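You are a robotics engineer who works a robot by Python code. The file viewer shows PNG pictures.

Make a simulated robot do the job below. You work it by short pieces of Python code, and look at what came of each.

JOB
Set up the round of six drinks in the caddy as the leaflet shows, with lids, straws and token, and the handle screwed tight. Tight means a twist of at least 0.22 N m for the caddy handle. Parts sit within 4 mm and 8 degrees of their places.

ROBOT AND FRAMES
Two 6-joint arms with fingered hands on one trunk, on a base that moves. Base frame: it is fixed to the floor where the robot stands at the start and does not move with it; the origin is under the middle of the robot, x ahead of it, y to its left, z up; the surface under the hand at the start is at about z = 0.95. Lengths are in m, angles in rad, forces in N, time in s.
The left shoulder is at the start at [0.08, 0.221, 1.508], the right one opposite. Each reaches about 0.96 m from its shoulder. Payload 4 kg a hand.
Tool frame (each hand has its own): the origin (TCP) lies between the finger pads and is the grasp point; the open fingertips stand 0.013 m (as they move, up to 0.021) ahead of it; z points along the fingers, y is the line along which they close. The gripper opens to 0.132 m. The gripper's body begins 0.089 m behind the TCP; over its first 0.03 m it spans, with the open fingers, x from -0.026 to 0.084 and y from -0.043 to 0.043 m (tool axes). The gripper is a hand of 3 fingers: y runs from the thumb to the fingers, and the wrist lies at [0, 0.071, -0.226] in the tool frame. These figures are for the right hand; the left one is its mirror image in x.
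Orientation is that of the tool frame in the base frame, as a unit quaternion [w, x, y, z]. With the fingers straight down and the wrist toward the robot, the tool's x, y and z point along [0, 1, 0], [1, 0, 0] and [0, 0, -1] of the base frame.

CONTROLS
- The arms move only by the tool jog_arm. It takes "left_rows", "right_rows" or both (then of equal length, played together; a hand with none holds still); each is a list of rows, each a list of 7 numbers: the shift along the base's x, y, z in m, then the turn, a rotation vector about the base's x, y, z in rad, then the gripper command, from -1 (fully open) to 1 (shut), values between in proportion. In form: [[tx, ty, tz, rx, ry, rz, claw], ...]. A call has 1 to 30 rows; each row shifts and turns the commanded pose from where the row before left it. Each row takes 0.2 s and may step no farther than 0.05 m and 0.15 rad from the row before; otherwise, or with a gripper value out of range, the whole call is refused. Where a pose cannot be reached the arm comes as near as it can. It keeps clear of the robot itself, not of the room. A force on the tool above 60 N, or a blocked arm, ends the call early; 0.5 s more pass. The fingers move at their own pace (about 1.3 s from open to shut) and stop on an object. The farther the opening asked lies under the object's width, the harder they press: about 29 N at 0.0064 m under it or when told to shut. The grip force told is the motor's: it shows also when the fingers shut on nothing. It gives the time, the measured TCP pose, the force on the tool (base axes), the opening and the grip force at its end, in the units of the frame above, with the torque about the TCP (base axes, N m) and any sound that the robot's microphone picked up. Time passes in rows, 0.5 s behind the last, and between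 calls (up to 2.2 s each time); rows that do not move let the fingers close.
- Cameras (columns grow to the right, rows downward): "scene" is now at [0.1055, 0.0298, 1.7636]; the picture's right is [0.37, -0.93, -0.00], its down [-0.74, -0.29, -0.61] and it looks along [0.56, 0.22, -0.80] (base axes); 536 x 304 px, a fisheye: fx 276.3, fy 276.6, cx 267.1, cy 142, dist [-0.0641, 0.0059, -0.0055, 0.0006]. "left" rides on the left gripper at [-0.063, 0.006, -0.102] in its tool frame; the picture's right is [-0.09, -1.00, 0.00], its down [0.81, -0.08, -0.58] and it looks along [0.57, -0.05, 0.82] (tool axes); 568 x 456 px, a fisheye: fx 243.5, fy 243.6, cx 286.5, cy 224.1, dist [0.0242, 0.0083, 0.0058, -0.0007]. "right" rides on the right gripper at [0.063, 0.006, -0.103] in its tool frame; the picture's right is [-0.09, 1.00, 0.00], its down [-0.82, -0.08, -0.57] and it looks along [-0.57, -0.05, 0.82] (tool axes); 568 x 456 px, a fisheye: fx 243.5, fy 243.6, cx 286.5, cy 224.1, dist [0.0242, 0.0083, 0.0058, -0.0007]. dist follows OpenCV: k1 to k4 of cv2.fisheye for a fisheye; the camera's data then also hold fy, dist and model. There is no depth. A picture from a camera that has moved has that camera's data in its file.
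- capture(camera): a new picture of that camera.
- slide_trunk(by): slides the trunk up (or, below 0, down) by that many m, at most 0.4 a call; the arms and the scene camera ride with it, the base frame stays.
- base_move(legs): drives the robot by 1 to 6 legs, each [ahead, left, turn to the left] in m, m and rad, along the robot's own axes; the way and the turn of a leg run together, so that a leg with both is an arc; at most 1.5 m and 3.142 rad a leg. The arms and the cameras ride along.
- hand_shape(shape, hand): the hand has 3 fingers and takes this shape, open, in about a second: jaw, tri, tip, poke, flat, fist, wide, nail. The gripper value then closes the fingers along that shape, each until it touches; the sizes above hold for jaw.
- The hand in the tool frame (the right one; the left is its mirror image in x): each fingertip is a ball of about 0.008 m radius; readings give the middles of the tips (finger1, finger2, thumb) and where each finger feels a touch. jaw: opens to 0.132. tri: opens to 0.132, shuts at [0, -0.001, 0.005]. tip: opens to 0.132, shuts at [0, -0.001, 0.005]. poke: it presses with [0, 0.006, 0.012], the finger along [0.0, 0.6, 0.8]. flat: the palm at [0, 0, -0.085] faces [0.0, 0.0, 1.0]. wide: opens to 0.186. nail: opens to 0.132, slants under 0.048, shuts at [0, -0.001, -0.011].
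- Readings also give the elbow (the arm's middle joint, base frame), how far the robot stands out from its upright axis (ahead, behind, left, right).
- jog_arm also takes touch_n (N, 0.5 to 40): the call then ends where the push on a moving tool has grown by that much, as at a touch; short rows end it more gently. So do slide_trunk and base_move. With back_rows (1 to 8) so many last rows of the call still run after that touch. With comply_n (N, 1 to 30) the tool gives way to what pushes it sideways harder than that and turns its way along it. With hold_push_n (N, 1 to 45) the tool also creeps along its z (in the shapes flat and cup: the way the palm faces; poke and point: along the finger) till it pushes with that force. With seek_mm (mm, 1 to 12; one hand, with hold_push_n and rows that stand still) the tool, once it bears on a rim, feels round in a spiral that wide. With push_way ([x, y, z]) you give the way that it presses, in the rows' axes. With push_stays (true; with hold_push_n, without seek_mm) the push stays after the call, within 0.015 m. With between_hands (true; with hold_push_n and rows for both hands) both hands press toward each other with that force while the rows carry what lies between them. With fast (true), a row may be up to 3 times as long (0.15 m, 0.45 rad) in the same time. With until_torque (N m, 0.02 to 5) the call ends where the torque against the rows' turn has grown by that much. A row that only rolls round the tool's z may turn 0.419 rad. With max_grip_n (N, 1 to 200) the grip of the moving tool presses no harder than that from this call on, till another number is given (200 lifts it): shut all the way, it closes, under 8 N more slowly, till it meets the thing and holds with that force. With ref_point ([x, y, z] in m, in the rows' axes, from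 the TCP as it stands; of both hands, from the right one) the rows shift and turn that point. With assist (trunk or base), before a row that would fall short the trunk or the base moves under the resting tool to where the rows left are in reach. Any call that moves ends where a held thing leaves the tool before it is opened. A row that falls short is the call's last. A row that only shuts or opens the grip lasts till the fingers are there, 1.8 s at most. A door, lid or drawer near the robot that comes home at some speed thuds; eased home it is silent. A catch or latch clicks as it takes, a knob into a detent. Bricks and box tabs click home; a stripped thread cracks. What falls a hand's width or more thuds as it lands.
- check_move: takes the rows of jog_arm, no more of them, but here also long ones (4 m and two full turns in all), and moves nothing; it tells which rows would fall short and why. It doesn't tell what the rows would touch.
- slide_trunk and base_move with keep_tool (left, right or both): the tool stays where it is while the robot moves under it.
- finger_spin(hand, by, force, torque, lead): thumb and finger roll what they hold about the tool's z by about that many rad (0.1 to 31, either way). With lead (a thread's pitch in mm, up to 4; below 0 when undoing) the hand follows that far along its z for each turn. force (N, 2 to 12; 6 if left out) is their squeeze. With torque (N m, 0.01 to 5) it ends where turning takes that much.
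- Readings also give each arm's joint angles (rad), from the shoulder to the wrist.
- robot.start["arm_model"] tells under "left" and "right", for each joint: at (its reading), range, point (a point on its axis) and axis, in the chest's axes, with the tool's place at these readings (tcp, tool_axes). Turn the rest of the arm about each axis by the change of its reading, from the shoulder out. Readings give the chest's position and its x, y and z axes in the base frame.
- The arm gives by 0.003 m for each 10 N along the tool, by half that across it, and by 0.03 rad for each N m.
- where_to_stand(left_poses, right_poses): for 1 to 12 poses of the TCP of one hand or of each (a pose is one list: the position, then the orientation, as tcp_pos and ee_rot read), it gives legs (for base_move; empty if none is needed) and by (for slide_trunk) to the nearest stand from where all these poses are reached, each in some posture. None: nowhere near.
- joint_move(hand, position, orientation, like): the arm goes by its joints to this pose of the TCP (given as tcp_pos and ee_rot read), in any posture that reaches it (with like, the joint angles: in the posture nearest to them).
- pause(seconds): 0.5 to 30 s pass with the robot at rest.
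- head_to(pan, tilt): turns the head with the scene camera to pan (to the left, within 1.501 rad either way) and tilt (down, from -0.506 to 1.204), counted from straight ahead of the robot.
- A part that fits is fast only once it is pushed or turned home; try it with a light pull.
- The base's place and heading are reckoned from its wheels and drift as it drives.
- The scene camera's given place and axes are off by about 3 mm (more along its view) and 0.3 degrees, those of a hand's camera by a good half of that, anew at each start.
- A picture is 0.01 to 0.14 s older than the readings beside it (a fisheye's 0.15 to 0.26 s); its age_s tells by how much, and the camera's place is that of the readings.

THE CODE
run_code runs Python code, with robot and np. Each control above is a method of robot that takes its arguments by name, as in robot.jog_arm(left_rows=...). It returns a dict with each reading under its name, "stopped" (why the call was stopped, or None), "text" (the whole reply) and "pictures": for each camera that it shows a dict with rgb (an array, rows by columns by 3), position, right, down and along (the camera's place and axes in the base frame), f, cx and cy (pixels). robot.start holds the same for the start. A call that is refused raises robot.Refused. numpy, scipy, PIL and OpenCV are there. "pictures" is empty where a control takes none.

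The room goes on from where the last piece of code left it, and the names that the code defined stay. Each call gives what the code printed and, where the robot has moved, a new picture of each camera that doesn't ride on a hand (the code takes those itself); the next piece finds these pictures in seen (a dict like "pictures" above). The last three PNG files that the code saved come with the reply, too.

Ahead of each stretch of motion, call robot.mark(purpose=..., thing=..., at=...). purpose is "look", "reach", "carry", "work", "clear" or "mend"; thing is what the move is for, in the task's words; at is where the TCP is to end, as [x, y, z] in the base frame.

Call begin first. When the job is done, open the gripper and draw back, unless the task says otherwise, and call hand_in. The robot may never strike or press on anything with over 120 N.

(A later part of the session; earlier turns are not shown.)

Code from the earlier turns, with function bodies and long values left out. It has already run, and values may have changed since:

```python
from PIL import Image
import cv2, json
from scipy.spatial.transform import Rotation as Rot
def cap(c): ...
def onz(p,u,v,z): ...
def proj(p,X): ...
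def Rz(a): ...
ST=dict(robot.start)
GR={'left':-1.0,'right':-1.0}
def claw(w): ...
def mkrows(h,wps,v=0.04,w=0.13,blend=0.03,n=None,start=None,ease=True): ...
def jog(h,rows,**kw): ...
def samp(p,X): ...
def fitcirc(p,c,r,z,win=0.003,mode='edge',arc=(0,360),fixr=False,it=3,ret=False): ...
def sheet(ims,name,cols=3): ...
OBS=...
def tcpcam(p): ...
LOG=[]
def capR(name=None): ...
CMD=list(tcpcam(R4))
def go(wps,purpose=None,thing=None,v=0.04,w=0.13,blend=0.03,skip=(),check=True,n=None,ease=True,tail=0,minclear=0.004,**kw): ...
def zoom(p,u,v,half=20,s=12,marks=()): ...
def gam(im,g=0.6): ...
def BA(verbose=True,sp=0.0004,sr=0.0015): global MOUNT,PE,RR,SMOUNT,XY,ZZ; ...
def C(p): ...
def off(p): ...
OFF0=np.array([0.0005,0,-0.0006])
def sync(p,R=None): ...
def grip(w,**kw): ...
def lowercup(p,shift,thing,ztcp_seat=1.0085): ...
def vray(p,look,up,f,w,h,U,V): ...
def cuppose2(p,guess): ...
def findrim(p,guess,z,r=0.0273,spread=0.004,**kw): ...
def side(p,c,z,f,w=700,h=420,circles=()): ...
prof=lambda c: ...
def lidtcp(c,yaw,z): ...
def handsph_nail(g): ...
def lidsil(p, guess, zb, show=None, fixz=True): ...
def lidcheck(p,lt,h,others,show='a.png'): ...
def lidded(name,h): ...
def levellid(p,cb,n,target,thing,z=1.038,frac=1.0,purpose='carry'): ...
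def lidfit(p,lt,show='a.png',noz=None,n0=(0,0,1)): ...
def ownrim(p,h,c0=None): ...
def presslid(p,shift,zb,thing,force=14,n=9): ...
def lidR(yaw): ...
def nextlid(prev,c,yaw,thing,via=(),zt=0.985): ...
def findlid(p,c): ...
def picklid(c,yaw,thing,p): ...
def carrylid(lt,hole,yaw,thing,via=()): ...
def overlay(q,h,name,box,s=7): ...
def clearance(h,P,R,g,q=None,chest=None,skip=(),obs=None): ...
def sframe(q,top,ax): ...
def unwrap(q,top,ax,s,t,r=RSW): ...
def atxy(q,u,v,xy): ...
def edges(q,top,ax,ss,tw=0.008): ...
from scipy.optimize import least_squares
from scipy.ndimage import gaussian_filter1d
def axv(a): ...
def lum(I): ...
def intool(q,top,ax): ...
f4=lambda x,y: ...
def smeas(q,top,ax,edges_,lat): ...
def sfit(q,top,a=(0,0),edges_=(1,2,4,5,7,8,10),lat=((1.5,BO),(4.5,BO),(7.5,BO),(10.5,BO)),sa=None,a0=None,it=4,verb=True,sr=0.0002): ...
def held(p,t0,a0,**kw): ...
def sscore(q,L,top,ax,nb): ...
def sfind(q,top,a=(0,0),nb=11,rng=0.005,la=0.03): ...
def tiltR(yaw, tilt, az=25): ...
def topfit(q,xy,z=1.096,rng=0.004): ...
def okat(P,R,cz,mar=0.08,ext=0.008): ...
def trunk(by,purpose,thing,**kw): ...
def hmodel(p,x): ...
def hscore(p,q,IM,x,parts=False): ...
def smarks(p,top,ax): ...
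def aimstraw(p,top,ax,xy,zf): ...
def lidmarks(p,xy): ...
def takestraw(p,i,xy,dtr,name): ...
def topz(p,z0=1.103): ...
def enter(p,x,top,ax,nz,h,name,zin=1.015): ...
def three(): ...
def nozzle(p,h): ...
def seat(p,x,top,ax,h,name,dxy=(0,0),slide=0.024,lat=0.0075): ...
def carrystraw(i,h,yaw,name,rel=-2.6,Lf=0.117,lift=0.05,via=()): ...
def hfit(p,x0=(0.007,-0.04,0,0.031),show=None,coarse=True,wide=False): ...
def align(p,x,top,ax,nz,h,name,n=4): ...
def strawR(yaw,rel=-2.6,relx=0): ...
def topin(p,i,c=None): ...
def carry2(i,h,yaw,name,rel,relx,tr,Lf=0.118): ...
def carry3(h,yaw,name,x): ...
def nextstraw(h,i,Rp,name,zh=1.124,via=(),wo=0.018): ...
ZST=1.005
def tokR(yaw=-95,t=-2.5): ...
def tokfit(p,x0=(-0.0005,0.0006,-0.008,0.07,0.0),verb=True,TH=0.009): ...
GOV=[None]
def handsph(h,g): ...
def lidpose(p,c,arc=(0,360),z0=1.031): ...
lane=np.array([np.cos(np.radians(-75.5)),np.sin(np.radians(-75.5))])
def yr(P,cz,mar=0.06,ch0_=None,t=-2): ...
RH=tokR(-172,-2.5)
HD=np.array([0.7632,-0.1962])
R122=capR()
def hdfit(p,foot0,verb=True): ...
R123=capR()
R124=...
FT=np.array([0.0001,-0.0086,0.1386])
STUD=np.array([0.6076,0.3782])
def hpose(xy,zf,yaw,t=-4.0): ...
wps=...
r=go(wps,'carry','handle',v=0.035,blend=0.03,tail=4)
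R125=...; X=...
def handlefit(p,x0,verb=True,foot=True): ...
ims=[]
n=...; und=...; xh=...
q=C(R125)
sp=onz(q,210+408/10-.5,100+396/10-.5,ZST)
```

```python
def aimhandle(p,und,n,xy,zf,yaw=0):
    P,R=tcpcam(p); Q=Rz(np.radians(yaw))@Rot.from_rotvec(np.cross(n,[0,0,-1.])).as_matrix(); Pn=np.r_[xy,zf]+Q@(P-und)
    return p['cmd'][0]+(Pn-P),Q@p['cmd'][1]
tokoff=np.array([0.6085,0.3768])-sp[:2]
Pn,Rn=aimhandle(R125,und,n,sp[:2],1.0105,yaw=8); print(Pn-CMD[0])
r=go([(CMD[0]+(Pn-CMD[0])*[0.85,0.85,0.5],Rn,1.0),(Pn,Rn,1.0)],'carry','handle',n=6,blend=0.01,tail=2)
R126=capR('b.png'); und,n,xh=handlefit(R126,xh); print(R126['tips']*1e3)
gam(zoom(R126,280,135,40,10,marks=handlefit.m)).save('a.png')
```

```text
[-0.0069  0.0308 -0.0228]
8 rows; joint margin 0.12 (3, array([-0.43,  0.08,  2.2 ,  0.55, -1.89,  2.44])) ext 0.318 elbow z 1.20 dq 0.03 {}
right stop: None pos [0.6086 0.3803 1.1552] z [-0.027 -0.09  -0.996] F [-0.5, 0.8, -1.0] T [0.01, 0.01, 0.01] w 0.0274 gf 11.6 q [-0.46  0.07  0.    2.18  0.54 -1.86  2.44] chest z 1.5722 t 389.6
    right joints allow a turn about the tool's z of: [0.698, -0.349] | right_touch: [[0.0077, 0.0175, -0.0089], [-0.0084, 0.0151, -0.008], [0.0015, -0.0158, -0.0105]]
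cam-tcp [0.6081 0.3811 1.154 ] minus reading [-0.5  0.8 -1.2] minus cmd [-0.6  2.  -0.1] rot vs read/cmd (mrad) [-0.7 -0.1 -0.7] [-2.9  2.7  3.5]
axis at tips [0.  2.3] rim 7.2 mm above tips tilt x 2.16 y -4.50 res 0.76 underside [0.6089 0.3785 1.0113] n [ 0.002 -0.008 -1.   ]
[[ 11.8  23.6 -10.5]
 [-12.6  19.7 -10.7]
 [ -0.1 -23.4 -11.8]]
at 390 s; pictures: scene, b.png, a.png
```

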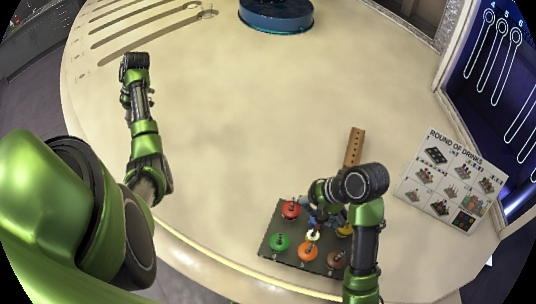

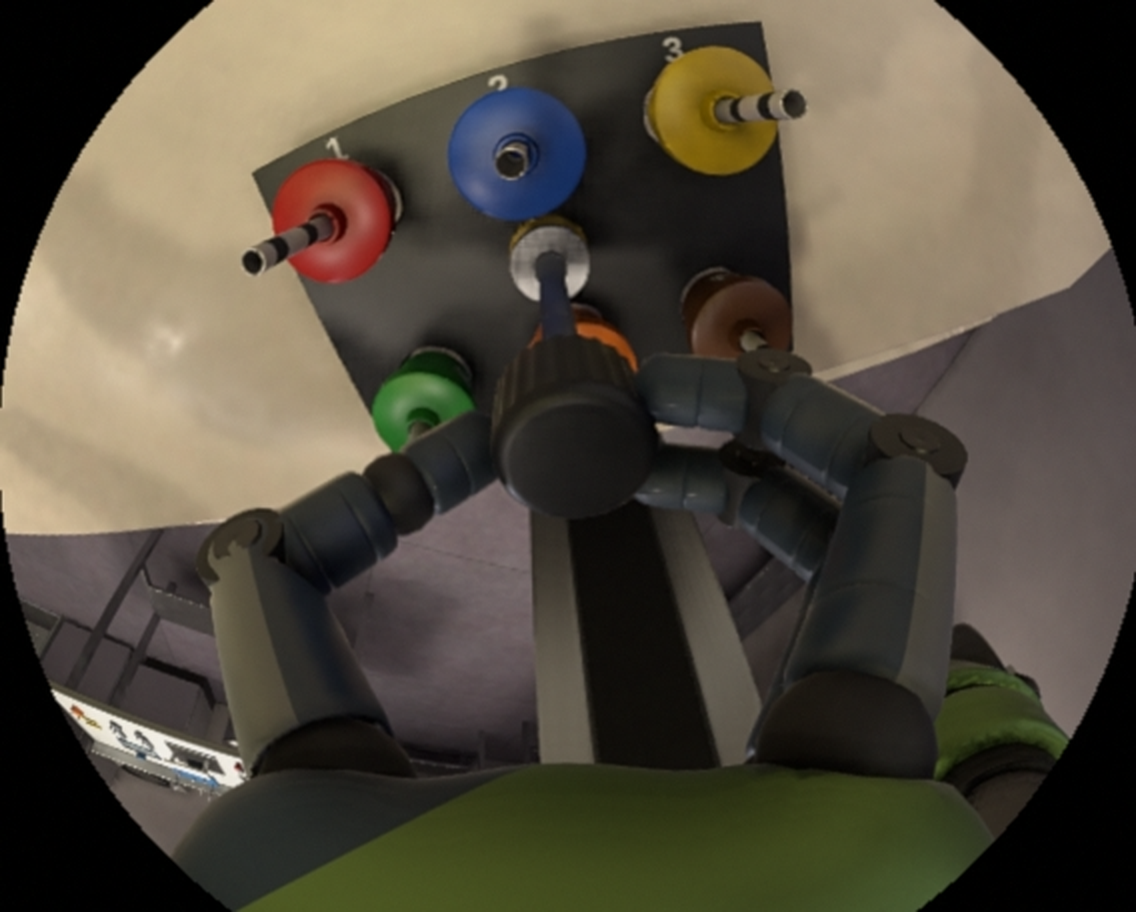

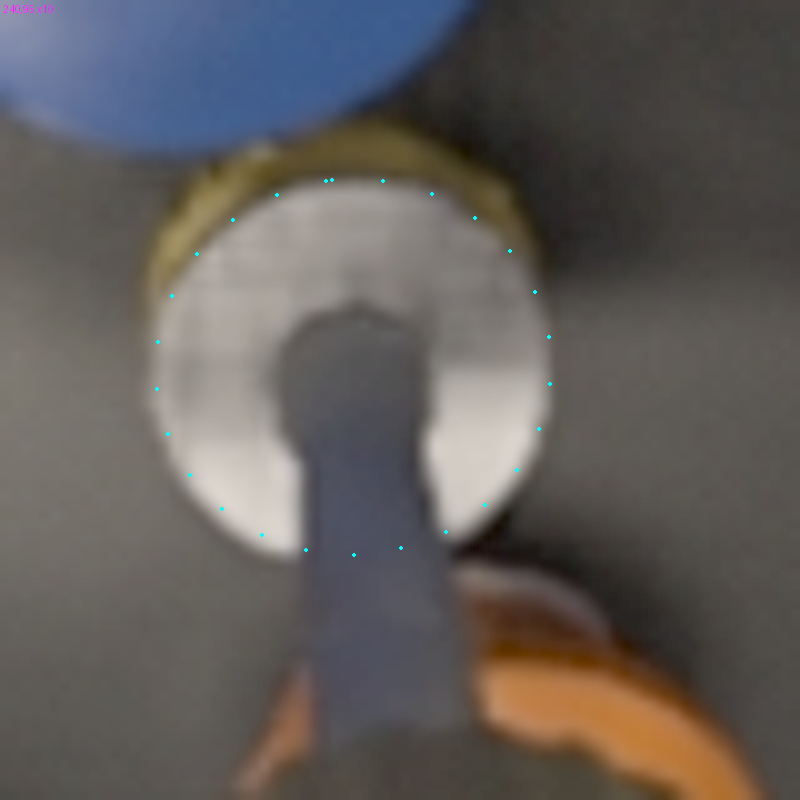

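```python
def lids(p,hs=(1,2,3)):
    q=C(p); o={}
    for h in hs:
        f=fitcirc(q,XY['H%d'%h],0.0303,1.031,win=0.004,mode='chroma',it=4); g=fitcirc(q,f[0],0.0077,1.040,win=0.0012,mode='bright'); o[h]=(f[0],g[0]); print(h,f[0].round(4),round(f[1],4),g[0].round(4),round(g[1],4))
    return o
A=lids(R125); B=lids(R126)
print([((B[h][0]-A[h][0])*1e3).round(1) for h in (1,2,3)],[((B[h][1]-A[h][1])*1e3).round(1) for h in (1,2,3)])
# register the two pictures on the plate's plane by its corners and numbers
def ortho(p,z,x0,x1,y0,y1,res=0.0003):
    xs=np.arange(x1,x0,-res); ys=np.arange(y1,y0,-res); X,Y=np.meshgrid(xs,ys,indexing='ij'); return samp(C(p),np.stack([X,Y,np.full_like(X,z)],-1)).clip(0,255).astype(np.float32)
for z,cx,cy,w,nm in ((0.982,0.672,0.492,0.016,'1'),(0.982,0.722,0.311,0.012,'3'),(0.982,0.742,0.265,0.02,'corner R'),(0.982,0.672,0.535,0.02,'corner L'),(1.031,0.6645,0.3932,0.036,'blue')):
    a=ortho(R125,z,cx-w,cx+w,cy-w,cy+w).mean(-1); b=ortho(R126,z,cx-w,cx+w,cy-w,cy+w).mean(-1)
    try:
        cc,M=cv2.findTransformECC(a,b,np.eye(2,3,dtype=np.float32),cv2.MOTION_TRANSLATION,(3,100,1e-5),None,3); print(nm,round(cc,3),'shift mm',(-M[1,2]*0.3).round(2),(-M[0,2]*0.3).round(2))
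    except Exception as e: print(nm,'fail')
q=C(R126); zt=und[2]+0.003
for arc in ((70,150),(-140,-60),(-60,70)): print(arc,fitcirc(q,und[:2],0.0197,zt,win=0.002,mode='down',arc=arc,fixr=True))
c1=fitcirc(q,und[:2],0.0197,zt,win=0.002,mode='down',arc=(50,155),ret=True)[3]; c2=fitcirc(q,und[:2],0.0197,zt,win=0.002,mode='down',arc=(-145,-40),ret=True)[3]; E=np.r_[c1,c2]
s=least_squares(lambda x:np.linalg.norm(E-x[:2],axis=1)-x[2],[*und[:2],0.02],loss='cauchy',f_scale=0.0003); print('sides',s.x)
print('boss',fitcirc(q,und[:2],0.007,zt,win=0.002,mode='up',arc=(-80,90)))
for p,X_ in ((R122,[0.7646,-0.1953]),): 
    qq=C(p); print('on table boss',fitcirc(qq,X_,0.007,0.953,win=0.002,mode='up',arc=(-170,5)),fitcirc(qq,X_,0.0197,0.953,win=0.002,mode='down'))
im=np.concatenate([ortho(p,0.991,0.575,0.645,0.345,0.415,0.00012) for p in (R125,R126)],1); gam(Image.fromarray(im.astype(np.uint8))).save('a.png')
```

```text
1 [0.6418 0.48  ] 0.0297 [0.6413 0.4813] 0.0076
2 [0.6653 0.3923] 0.0302 [0.6653 0.3931] 0.0078
3 [0.6899 0.304 ] 0.0313 [0.6901 0.3039] 0.0075
1 [0.6408 0.4808] 0.0296 [0.6403 0.4822] 0.0078
2 [0.6639 0.3936] 0.03 [0.6644 0.394 ] 0.0076
3 [0.6886 0.306 ] 0.0311 [0.6888 0.3053] 0.0075
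[array([-1. ,  0.8]), array([-1.4,  1.3]), array([-1.3,  2. ])] [array([-1.1,  1. ]), array([-0.9,  0.9]), array([-1.3,  1.4])]
1 0.94 shift mm -0.87 0.37
3 0.787 shift mm -1.75 0.82
corner R 0.959 shift mm -1.1 1.53
corner L 0.993 shift mm -1.1 0.34
blue 0.634 shift mm -2.78 2.38
(70, 150) (array([0.608 , 0.3788]), 0.0197, np.float64(8.104548064780809e-05))
(-140, -60) (array([0.6081, 0.3786]), 0.0197, np.float64(0.00012102819574671096))
(-60, 70) (array([0.6085, 0.3785]), 0.0197, np.float64(7.931717059049548e-05))
sides [0.6081 0.3787 0.0199]
boss (array([0.6079, 0.3786]), np.float64(0.008074704665614489), np.float64(0.0001559232642494076))
on table boss (array([ 0.7647, -0.1955]), np.float64(0.007718685575588064), np.float64(0.0001641928070700632)) (array([ 0.7646, -0.1953]), np.float64(0.019696945016221615), np.float64(0.00015865159100711748))
at 390 s; pictures: a.png
```

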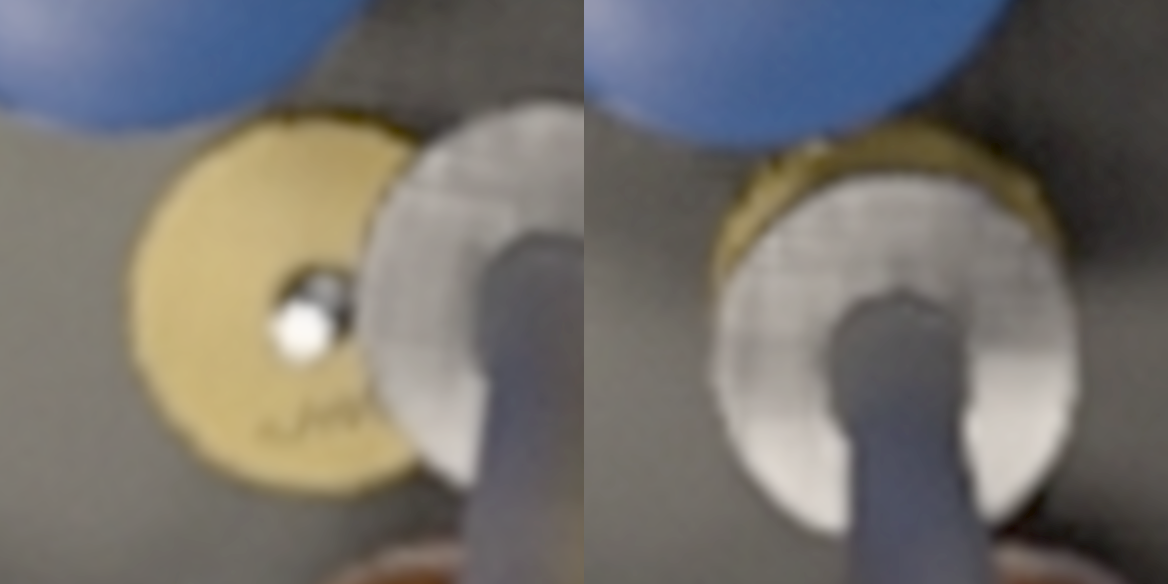

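```python
Rk=CMD[1].copy()
robot.mark(purpose='carry',thing='handle',at=[float(v) for v in CMD[0]+[-0.0005,-0.0005,-0.012]])
rows=[[-0.0005,-0.0005,-0.002,0,0,0,1.0]]+[[0,0,-0.002,0,0,0,1.0]]*10
r=jog('right',rows,touch_n=2.0)
R127=capR('b.png')
if r['stopped']: sync(R127,Rk)
else: CMD[0]=CMD[0]+np.sum([w[:3] for w in rows],0)
und,n,xh=handlefit(R127,xh); print(R127['tips']*1e3); B=lids(R127)
gam(zoom(R127,280,135,40,10,marks=handlefit.m)).save('a.png')
```

```text
right stop: stopped in row 5 (right hand): the force on the tool changed by as much as was asked; the commanded pose now lies on the row's line, as far along as the tool got pos [0.6078 0.3787 1.1481] z [-0.027 -0.09  -0.996] F [-0.5, 0.7, -1.0] T [0.01, 0.0, 0.0] w 0.0272 gf 11.8 q [-0.45  0.05  0.    2.18  0.54 -1.84  2.42] chest z 1.5722 t 391.1
    right joints allow a turn about the tool's z of: [0.698, -0.349] | stopped in row 5 (right hand): the force on the tool changed by as much as was asked; the commanded pose now lies on the row's line, as far along as the tool got | right_touch: [[0.0083, 0.017, -0.0072], [-0.0077, 0.0147, -0.0096], [0.0009, -0.0158, -0.0112]]
cam-tcp [0.6094 0.3789 1.1471] minus reading [ 1.6  0.2 -1. ] minus cmd [ 0.7 -0.2 -6.9] rot vs read/cmd (mrad) [-0.6 -0.4 -2.4] [-2.9  2.4  1.9]
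axis at tips [0.  2.3] rim 7.2 mm above tips tilt x 2.61 y -4.35 res 0.81 underside [0.6115 0.3761 1.0045] n [ 0.01 -0.01 -1.  ]
[[ 11.8  23.6 -10.5]
 [-12.6  19.7 -10.7]
 [ -0.1 -23.4 -11.8]]
1 [0.6427 0.48  ] 0.0297 [0.6423 0.4813] 0.0077
2 [0.6657 0.3927] 0.03 [0.6659 0.3933] 0.0078
3 [0.6904 0.3048] 0.0312 [0.6905 0.3041] 0.0075
at 391 s; pictures: scene, b.png, a.png
```

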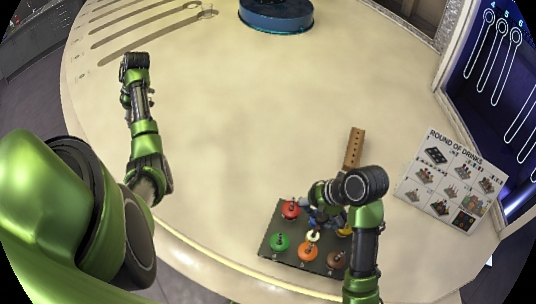

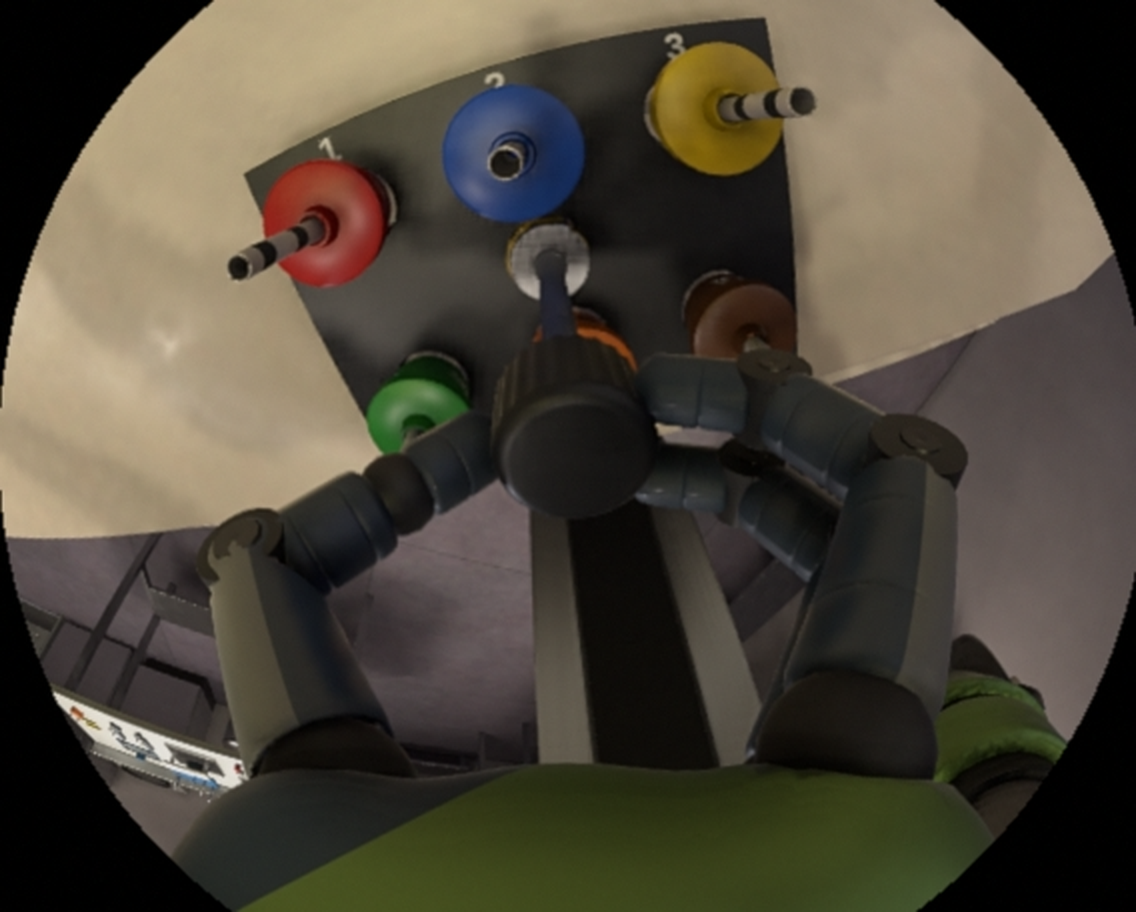

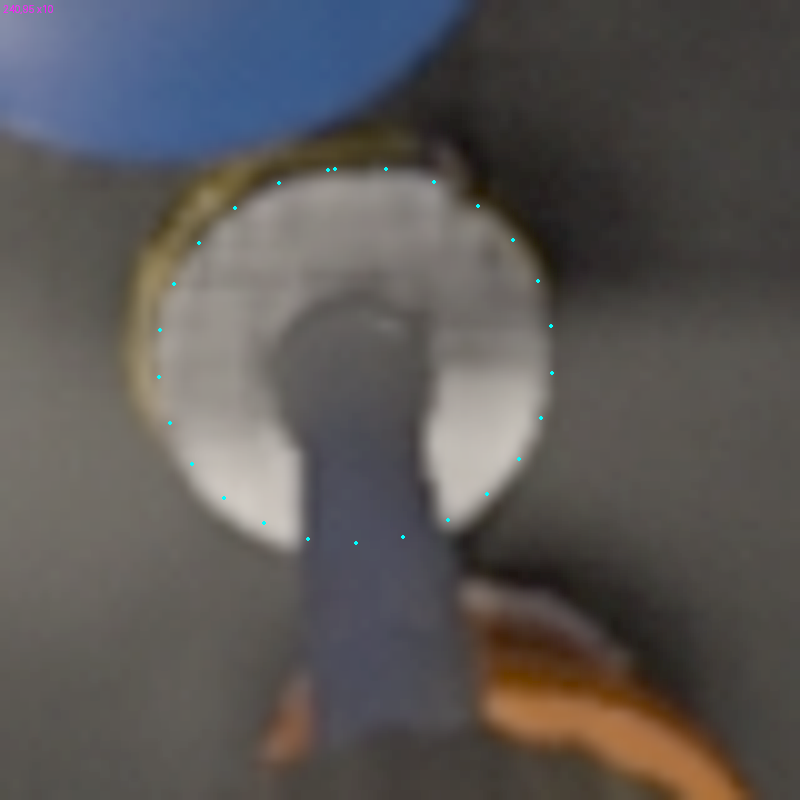

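```python
import inspect
p=capR('R128.png')
und,n,xh=handlefit(p,[0,0.0023,0.0072,np.radians(2.6),np.radians(-4.35)])
q=C(p)
print(lids(p))
c=proj(q,np.array([[0.609,0.378,0.995]]))[0]; print(c)
from PIL import Image
im=Image.fromarray(p['rgb']); x,y=c
im.crop((int(x-60),int(y-60),int(x+60),int(y+60))).resize((960,960),Image.BICUBIC).save('z128.png')
s=cap('scene'); cs=proj(s,np.array([[0.609,0.378,1.07]]))[0]
Image.fromarray(s['rgb']).crop((int(cs[0]-70),int(cs[1]-60),int(cs[0]+70),int(cs[1]+60))).resize((980,840),Image.BICUBIC).save('s128.png')
print(ST.keys())
```

```text
cam-tcp [0.6094 0.3789 1.1471] minus reading [ 1.6  0.2 -1. ] minus cmd [ 0.5  0.  -0.6] rot vs read/cmd (mrad) [-0.6 -0.4 -2.4] [-2.9  2.4  1.9]
axis at tips [0.  2.4] rim 7.2 mm above tips tilt x 2.61 y -4.38 res 0.68 underside [0.6115 0.3761 1.0045] n [ 0.01 -0.01 -1.  ]
1 [0.6429 0.4798] 0.0299 [0.6423 0.4812] 0.0077
2 [0.6657 0.3927] 0.03 [0.666  0.3932] 0.0078
3 [0.6904 0.3048] 0.0312 [0.6906 0.3041] 0.0075
{1: (array([0.6429, 0.4798]), array([0.6423, 0.4812])), 2: (array([0.6657, 0.3927]), array([0.666 , 0.3932])), 3: (array([0.6904, 0.3048]), array([0.6906, 0.3041]))}
[272.6912 129.7423]
dict_keys(['stopped', 'text', 'clock', 'left_tcp_pos', 'left_ee_rot', 'left_force', 'left_torque', 'left_width', 'left_grasp_force', 'left_shape', 'left_fingertips', 'left_joint angles', 'left_elbow', 'right_tcp_pos', 'right_ee_rot', 'right_force', 'right_torque', 'right_width', 'right_grasp_force', 'right_shape', 'right_fingertips', 'right_joint angles', 'right_elbow', 'trunk travel left (down, up)', 'robot x, y, heading', 'stands out', 'chest position', 'chest axes', 'head pan, tilt', 'pictures', 'arm_model', "right joints allow a turn about the tool's z of", 'left_mean force', 'right_mean force', 'right_touch',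 'stopped in row 5 (right hand)', 'stopped in row 10 (right hand)', 'stopped in row 6 (right hand)', 'stopped in row 11 (right hand)', 'heard', 'stopped in row 9 (right hand)', 'stopped in row 4 (right hand)'])
at 391 s; pictures: R128.png, z128.png, s128.png
```

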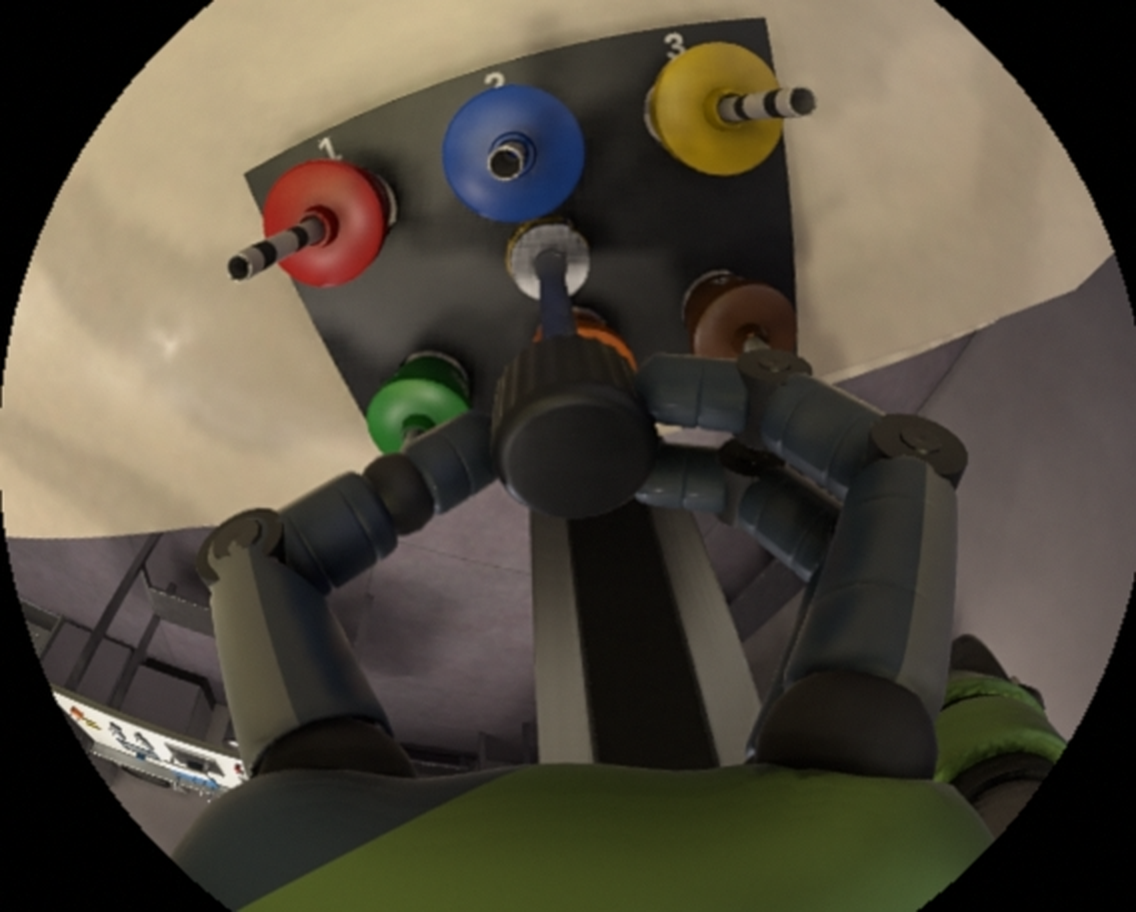

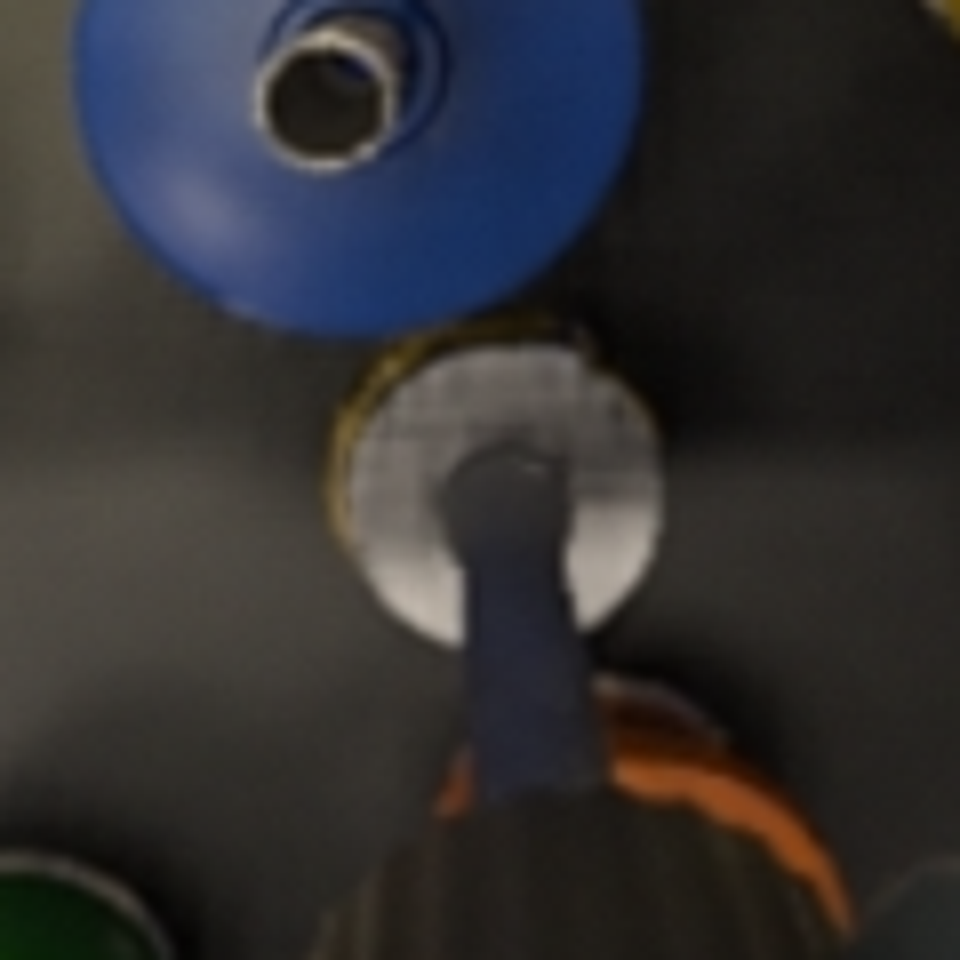

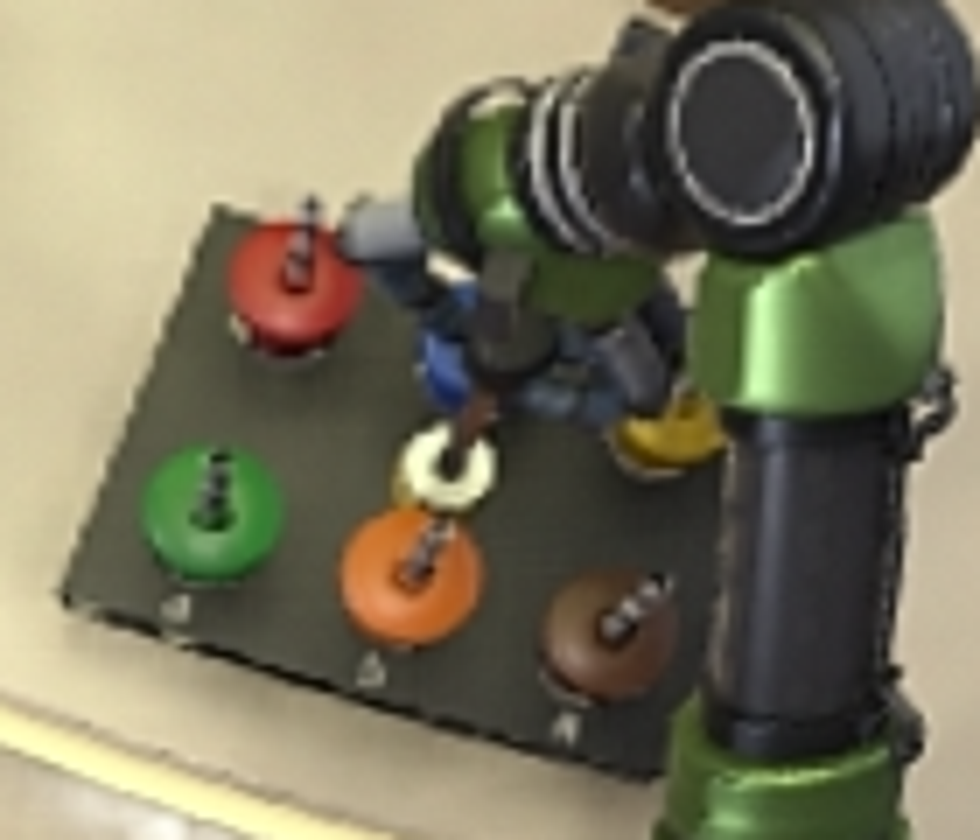

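```python
print(len(LOG))
for i in range(-6,0):
    print(i,tcpcam(LOG[i])[0].round(4))
for i in (-5,-4,-3,-2,-1):
    pp=LOG[i]; qq=C(pp)
    print('---',i); o=lids(pp)
    try:
        print('token',fitcirc(qq,(0.6085,0.378),0.022,0.991,win=0.003,mode='chroma',arc=(-20,130),fixr=True))
    except Exception as e: print(e)
ims=[]
for i in (-5,-4,-3,-1):
    pp=LOG[i]; qq=C(pp); c=proj(qq,np.array([[0.609,0.378,0.995]]))[0]; x,y=c
    a=(255*(pp['rgb']/255.)**0.6).astype('uint8')
    ims.append(Image.fromarray(a).crop((int(x-35),int(y-35),int(x+35),int(y+35))).resize((560,560),Image.BICUBIC))
W=Image.new('RGB',(1120,1120))
for k,m in enumerate(ims): W.paste(m,((k%2)*560,(k//2)*560))
W.save('cmp.png')
print(ST['right_force'],ST['right_torque'],ST.get('right_mean force'))
```

```text
128
-6 [ 0.7638 -0.1947  1.0887]
-5 [ 0.7654 -0.1966  1.1158]
-4 [0.615  0.3483 1.1764]
-3 [0.6081 0.3811 1.154 ]
-2 [0.6094 0.3789 1.1471]
-1 [0.6094 0.3789 1.1471]
--- -5
1 [0.642 0.487] 0.0298 [0.641  0.4874] 0.0088
2 [0.6663 0.3988] 0.0304 [0.6659 0.3974] 0.0085
3 [0.6893 0.303 ] 0.0355 [0.6902 0.3009] 0.0077
token (array([0.612 , 0.3826]), 0.022, np.float64(0.00014741417029740314))
--- -4
1 [0.6418 0.48  ] 0.0297 [0.6413 0.4813] 0.0076
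2 [0.6653 0.3923] 0.0302 [0.6653 0.3931] 0.0078
3 [0.6899 0.304 ] 0.0313 [0.6901 0.3039] 0.0075
token (array([0.6094, 0.3786]), 0.022, np.float64(0.00029704006771861385))
--- -3
1 [0.6408 0.4808] 0.0296 [0.6403 0.4822] 0.0078
2 [0.6639 0.3936] 0.03 [0.6644 0.394 ] 0.0076
3 [0.6886 0.306 ] 0.0311 [0.6888 0.3053] 0.0075
token (array([0.6086, 0.3791]), 0.022, np.float64(0.0004140439997133063))
--- -2
1 [0.6427 0.48  ] 0.0297 [0.6423 0.4813] 0.0077
2 [0.6657 0.3927] 0.03 [0.6659 0.3933] 0.0078
3 [0.6904 0.3048] 0.0312 [0.6905 0.3041] 0.0075
token (array([0.6096, 0.3784]), 0.022, np.float64(0.0001812691935565488))
--- -1
1 [0.6429 0.4798] 0.0299 [0.6423 0.4812] 0.0077
2 [0.6657 0.3927] 0.03 [0.666  0.3932] 0.0078
3 [0.6904 0.3048] 0.0312 [0.6906 0.3041] 0.0075
token (array([0.6095, 0.3784]), 0.022, np.float64(0.0002689953312454193))
[-0.5, 0.7, -1.0] [0.01, 0.0, 0.0] [0.26, -0.17, -1.37]
at 391 s; pictures: cmp.png
```

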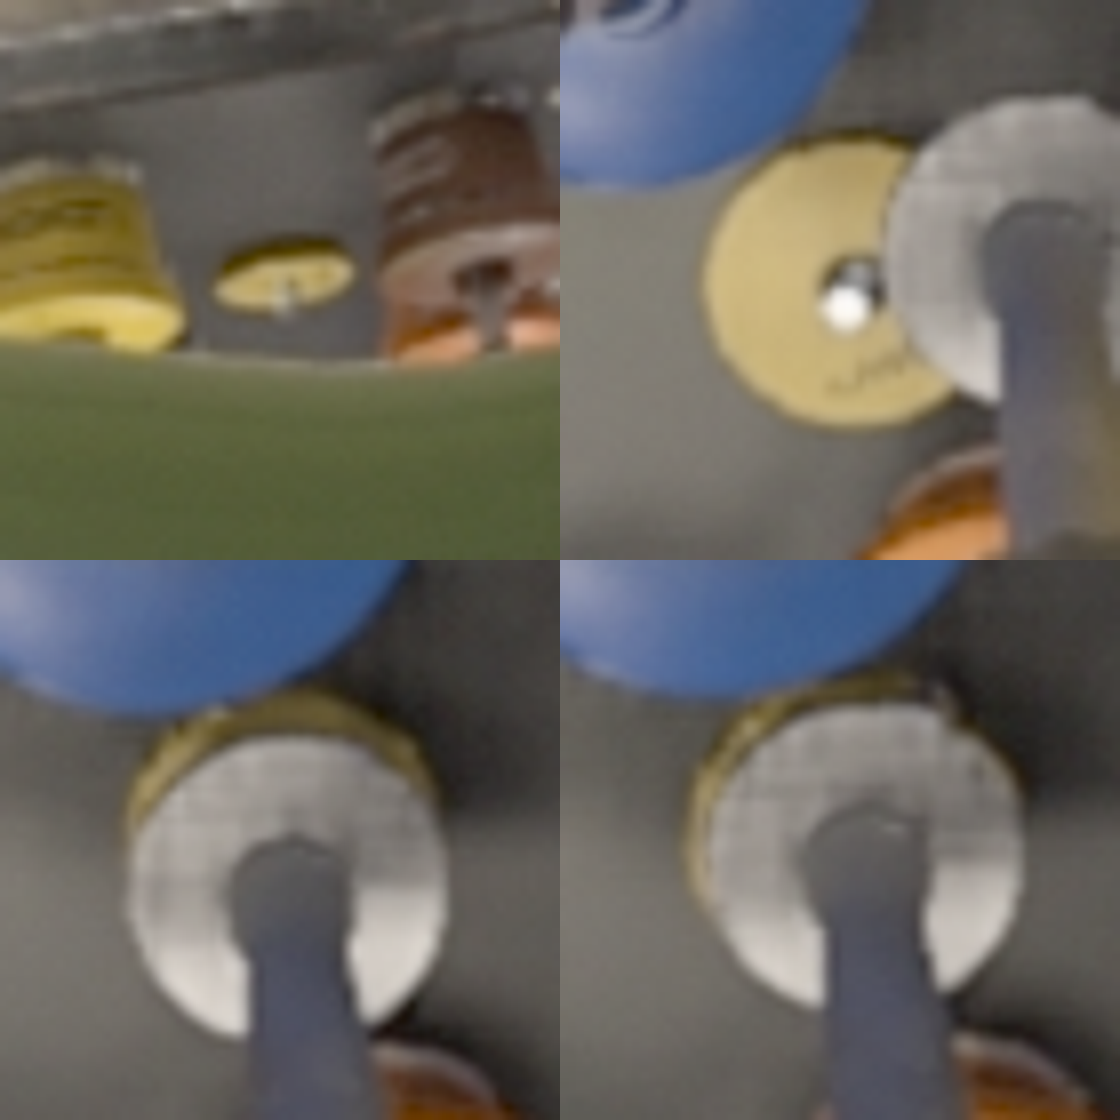

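```python
def footfit(p,xy,zt,verb=True):
    q=C(p); E=[]
    for arc in ((50,155),(-145,-40),(-25,45)):
        c,r,res,e=fitcirc(q,xy,0.0197,zt,win=0.002,mode='down',arc=arc,fixr=True,it=1,ret=True); E.append(e)
    A=np.vstack(E[:2]); 
    s=least_squares(lambda x: np.linalg.norm(A-x[:2],axis=1)-x[2],[*xy,0.0197],loss='cauchy',f_scale=0.0003)
    A2=np.vstack(E)
    s2=least_squares(lambda x: np.linalg.norm(A2-x[:2],axis=1)-x[2],[*xy,0.0197],loss='cauchy',f_scale=0.0003)
    if verb: print('foot sides',s.x.round(4),'all',s2.x.round(4))
    return s.x,s2.x
footfit(LOG[-1],(0.6107,0.3761),1.0075)
footfit(LOG[-2],(0.6107,0.3761),1.0075)
q5=C(LOG[-4])
for z in (1.003,1.005,1.007):
    print(z,fitcirc(q5,(0.6087,0.3775),0.004,z,win=0.0015,mode='down'))
print('token',fitcirc(q5,(0.6094,0.3786),0.022,0.991,win=0.002,mode='down',arc=(60,200)))
print('token',fitcirc(q5,(0.6094,0.3786),0.022,0.991,win=0.002,mode='down',arc=(0,215)))
```

```text
foot sides [0.6105 0.3766 0.0197] all [0.6106 0.3765 0.0198]
foot sides [0.6104 0.3765 0.0197] all [0.6106 0.3765 0.0198]
1.003 (array([0.6084, 0.3773]), np.float64(0.002895845779789716), np.float64(9.005598004838459e-05))
1.005 (array([0.6089, 0.3771]), np.float64(0.00287524859218632), np.float64(9.229658366542454e-05))
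1.007 (array([0.6094, 0.3769]), np.float64(0.0028536748079867388), np.float64(9.831634750005801e-05))
token (array([0.6085, 0.377 ]), np.float64(0.022102648570301798), np.float64(0.00015697086607179347))
token (array([0.6084, 0.3771]), np.float64(0.02194544711106055), np.float64(0.000116526428149865))
at 391 s; pictures: none, as the robot has not moved
```

```python
d=np.array([-0.0013,0.0009,0])
robot.mark(purpose='carry',thing='caddy handle',at=[float(x) for x in CMD[0]+d+[0,0,-0.008]])
g=GR['right']; print(g)
rows=[[0,0,0.0012,0,0,0,g],[float(d[0]),float(d[1]),0,0,0,0,g],[0,0,0,0,0,0,g]]+[[0,0,-0.0012,0,0,0,g]]*9
r=jog('right',rows,touch_n=2.5)
print(r['text'][:600])
Rk=CMD[1].copy()
p=capR('R129.png'); sync(p,Rk)
und,n,xh=handlefit(p,xh); footfit(p,und[:2]-[0.0008,0],und[2]+0.003); lids(p)
q=C(p); x,y=proj(q,np.array([[0.609,0.378,0.995]]))[0]
Image.fromarray((255*(p['rgb']/255.)**0.7).astype('uint8')).crop((int(x-45),int(y-45),int(x+45),int(y+45))).resize((900,900),Image.BICUBIC).save('z129.png')
```

```text
1.0
right stop: stopped in row 12 (right hand): the force on the tool changed by as much as was asked; the commanded pose now lies on the row's line, as far along as the tool got pos [0.6048 0.3791 1.1393] z [-0.027 -0.09  -0.996] F [-2.9, -1.5, -0.9] T [-0.01, -0.01, 0.02] w 0.0269 gf 12.0 q [-0.46  0.04  0.    2.17  0.53 -1.82  2.41] chest z 1.5722 t 394.2
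    right joints allow a turn about the tool's z of: [0.698, -0.349] | stopped in row 12 (right hand): the force on the tool changed by as much as was asked; the commanded pose now lies on the row's line, as far along as the tool got | right_touch: [[0.0084, 0.0184, -0.008], [-0.008, 0.016, -0.0097], [0.0011, -0.0159, -0.0111]]
clock: 394.2
left_tcp_pos: [0.5662, 1.0933, 1.1847]
left_ee_rot: [-0.033, 0.596, 0.764, 0.245]
left_force: [-0.1, 0.2, -0.6]
left_torque: [0.04, -0.04, 0.0]
left_width: 0.1319
left_grasp_force: 0.0
left_shape: jaw
left_fingertips: [[-0.0122, 0.0737, 0.0047], [0.0116, 0.0741, 0.0051], [0.0003, -0.0753, 0.0044]]
left_joint angles: [0.716, 0.658, 0.0, 1.347, -0.532, -2.016, -0.822]
left_elbow: [0.3881, 0.7434, 1.3]
right_tcp_pos: [0.6048, 0.3791, 1.1393]
right_ee_rot: [0.044, 0.997, 0.055, -0.016]
right_force: [-2.9, -1.5, -0.9]
right_torque: [-0.01, -0.01, 0.02]
right_width: 0.0269
right_grasp_f
cam-tcp [0.6064 0.3781 1.1393] minus reading [ 1.6 -1.   0. ] minus cmd [-2.5 -0.8 -8.4] rot vs read/cmd (mrad) [ 0.6 -0.3 -0.4] [-1.6  2.5  3.8]
axis at tips [0.  3.1] rim 8.0 mm above tips tilt x 2.73 y -5.08 res 0.74 underside [0.6087 0.3766 0.9975] n [ 0.011  0.004 -1.   ]
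foot sides [0.608  0.3769 0.0196] all [0.6082 0.3769 0.0197]
1 [0.6416 0.4799] 0.0295 [0.6414 0.4806] 0.0075
2 [0.6648 0.3923] 0.03 [0.6652 0.393 ] 0.0077
3 [0.6895 0.3049] 0.0312 [0.6896 0.3039] 0.0073
at 394 s; pictures: scene, R129.png, z129.png
```

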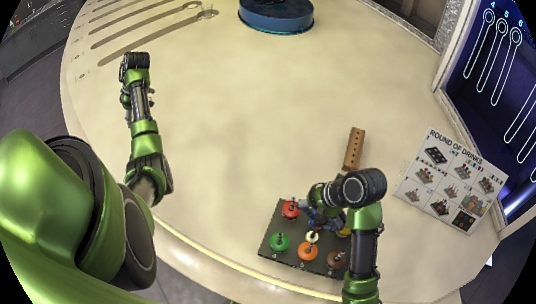

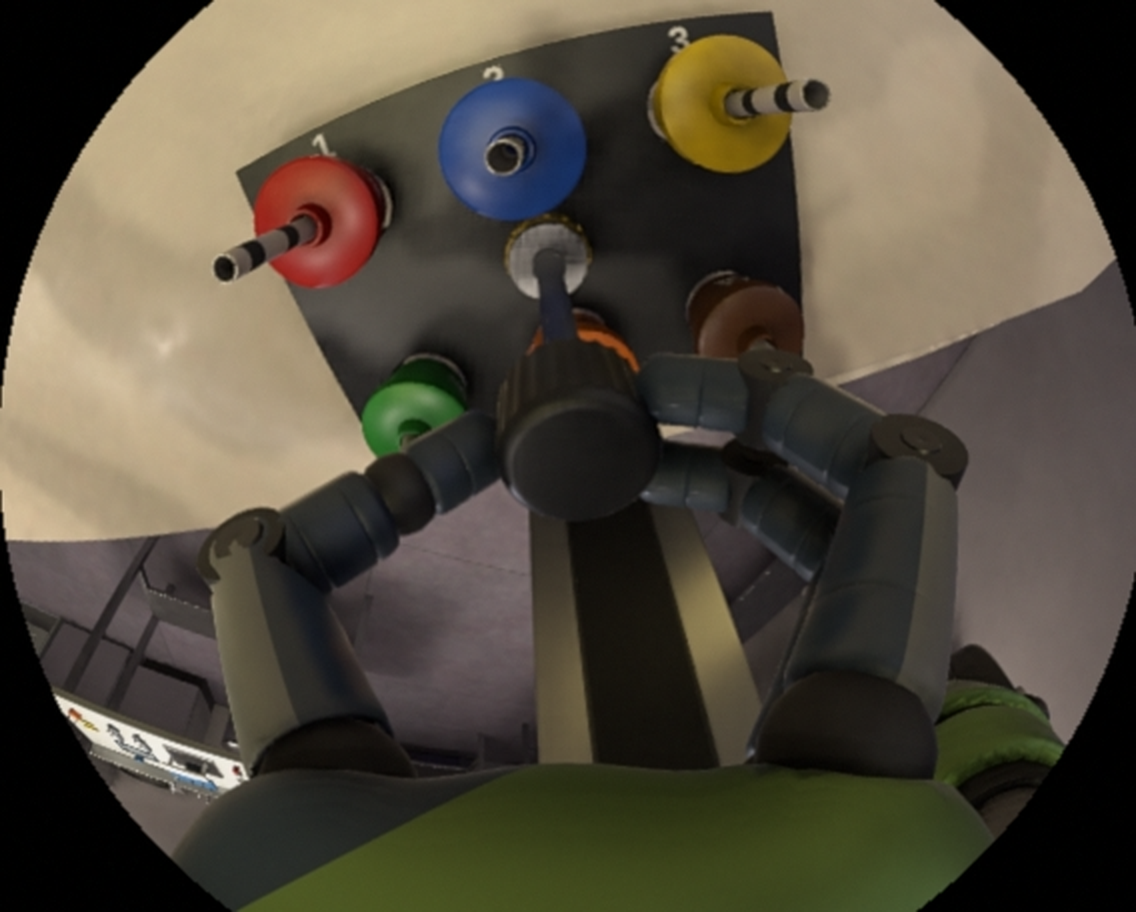

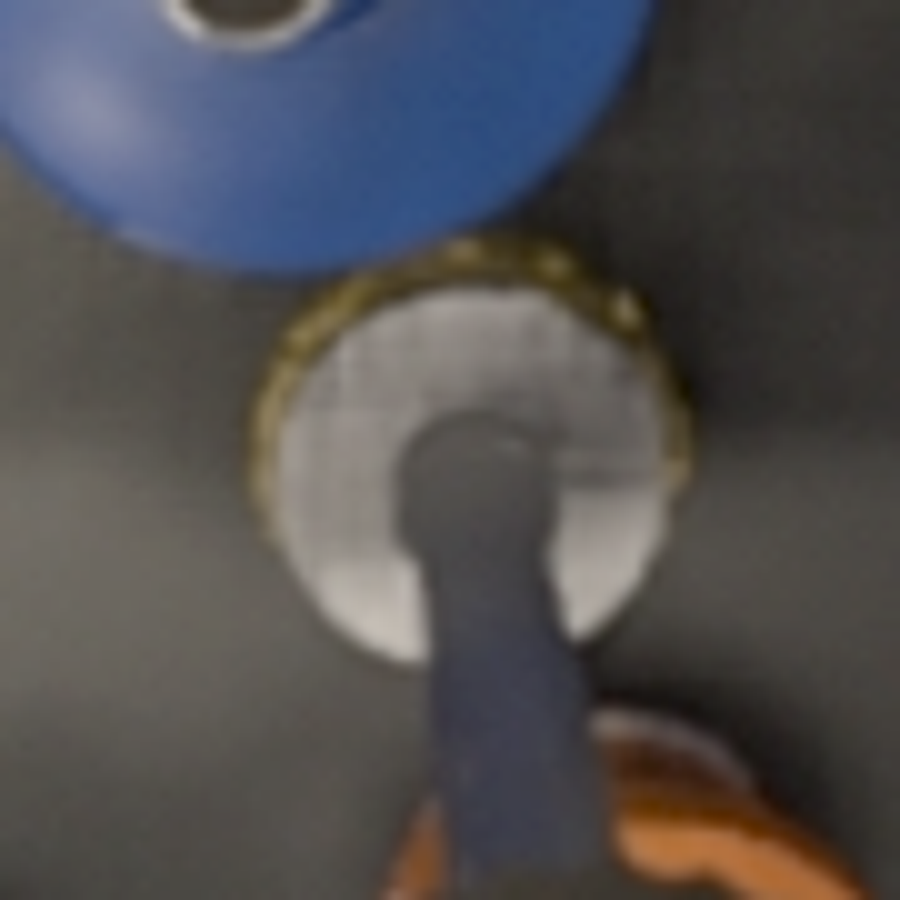

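```python
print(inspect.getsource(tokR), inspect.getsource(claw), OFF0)
Rv=tokR(-80,0); print(Rv.round(3))
Pt=np.array([0.6075,0.3770,1.1320])-OFF0
GOV[0]=None
gw=claw(0.042)
rows=mkrows('right',[(Pt,Rv,gw)],v=0.004,w=0.04,start=tuple(CMD),n=4)
for q_ in rows: q_[6]=gw
print(np.round(rows,4))
print(robot.check_move(right_rows=rows)['text'][:400])
```

```text
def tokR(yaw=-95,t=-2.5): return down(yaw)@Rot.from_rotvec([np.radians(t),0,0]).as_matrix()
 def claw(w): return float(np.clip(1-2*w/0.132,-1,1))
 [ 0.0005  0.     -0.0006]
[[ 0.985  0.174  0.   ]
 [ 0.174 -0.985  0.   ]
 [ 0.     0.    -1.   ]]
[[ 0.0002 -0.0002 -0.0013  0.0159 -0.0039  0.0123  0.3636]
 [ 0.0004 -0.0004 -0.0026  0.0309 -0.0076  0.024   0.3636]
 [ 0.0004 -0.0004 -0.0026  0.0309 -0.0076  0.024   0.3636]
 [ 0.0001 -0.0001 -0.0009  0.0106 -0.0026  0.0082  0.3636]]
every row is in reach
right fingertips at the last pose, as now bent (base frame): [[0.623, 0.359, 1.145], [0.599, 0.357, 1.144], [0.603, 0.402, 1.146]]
at 394 s; pictures: scene
```

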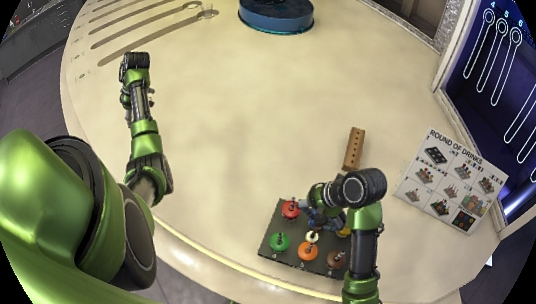

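```python
robot.mark(purpose='reach',thing='caddy handle',at=[float(x) for x in Pt])
r=jog('right',[[0,0,0,0,0,0,gw]]+rows)
CMD[0]=Pt.copy(); CMD[1]=Rv.copy()
p=capR('R130.png'); lids(p); print(ST['right_fingertips'],ST.get('right_touch'))
q=C(p)
footfit(p,(0.608,0.377),1.0005)
for z in (1.156,1.1585,1.161): print(z,fitcirc(q,(0.6075,0.377),0.0175,z,win=0.003,mode='edge',arc=(135,235),fixr=True))
```

```text
right stop: None pos [0.6075 0.3782 1.1339] z [ 0.  0. -1.] F [-0.1, 0.1, 0.6] T [-0.02, 0.02, -0.04] w 0.0416 gf 0.1 q [-0.41 -0.01  0.    2.18  0.62 -1.76  2.3 ] chest z 1.5712 t 396.6
    right joints allow a turn about the tool's z of: [0.698, -0.349]
cam-tcp [0.6079 0.3798 1.1339] minus reading [ 0.4  1.6 -0. ] minus cmd [0.9 2.8 1.3] rot vs read/cmd (mrad) [-2.   2.8 -2.9] [-2.   2.8  0.8]
1 [0.6412 0.4825] 0.03 [0.6408 0.4838] 0.0077
2 [0.6646 0.3943] 0.0302 [0.6648 0.3949] 0.0078
3 [0.6894 0.3058] 0.0315 [0.6897 0.3047] 0.0076
[[0.0123, 0.0289, -0.0112], [-0.0124, 0.0295, -0.0101], [0.0007, -0.0301, -0.012]] [[0.0084, 0.0184, -0.008], [-0.008, 0.016, -0.0097], [0.0011, -0.0159, -0.0111]]
foot sides [0.6075 0.3786 0.0198] all [0.6075 0.3786 0.0198]
1.156 (array([0.6065, 0.3729]), 0.0175, np.float64(0.0008930632038195094))
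1.1585 (array([0.6045, 0.3782]), 0.0175, np.float64(0.00012290471597702773))
1.161 (array([0.6072, 0.3784]), 0.0175, np.float64(0.00011295257398157184))
at 397 s; pictures: scene, R130.png
```

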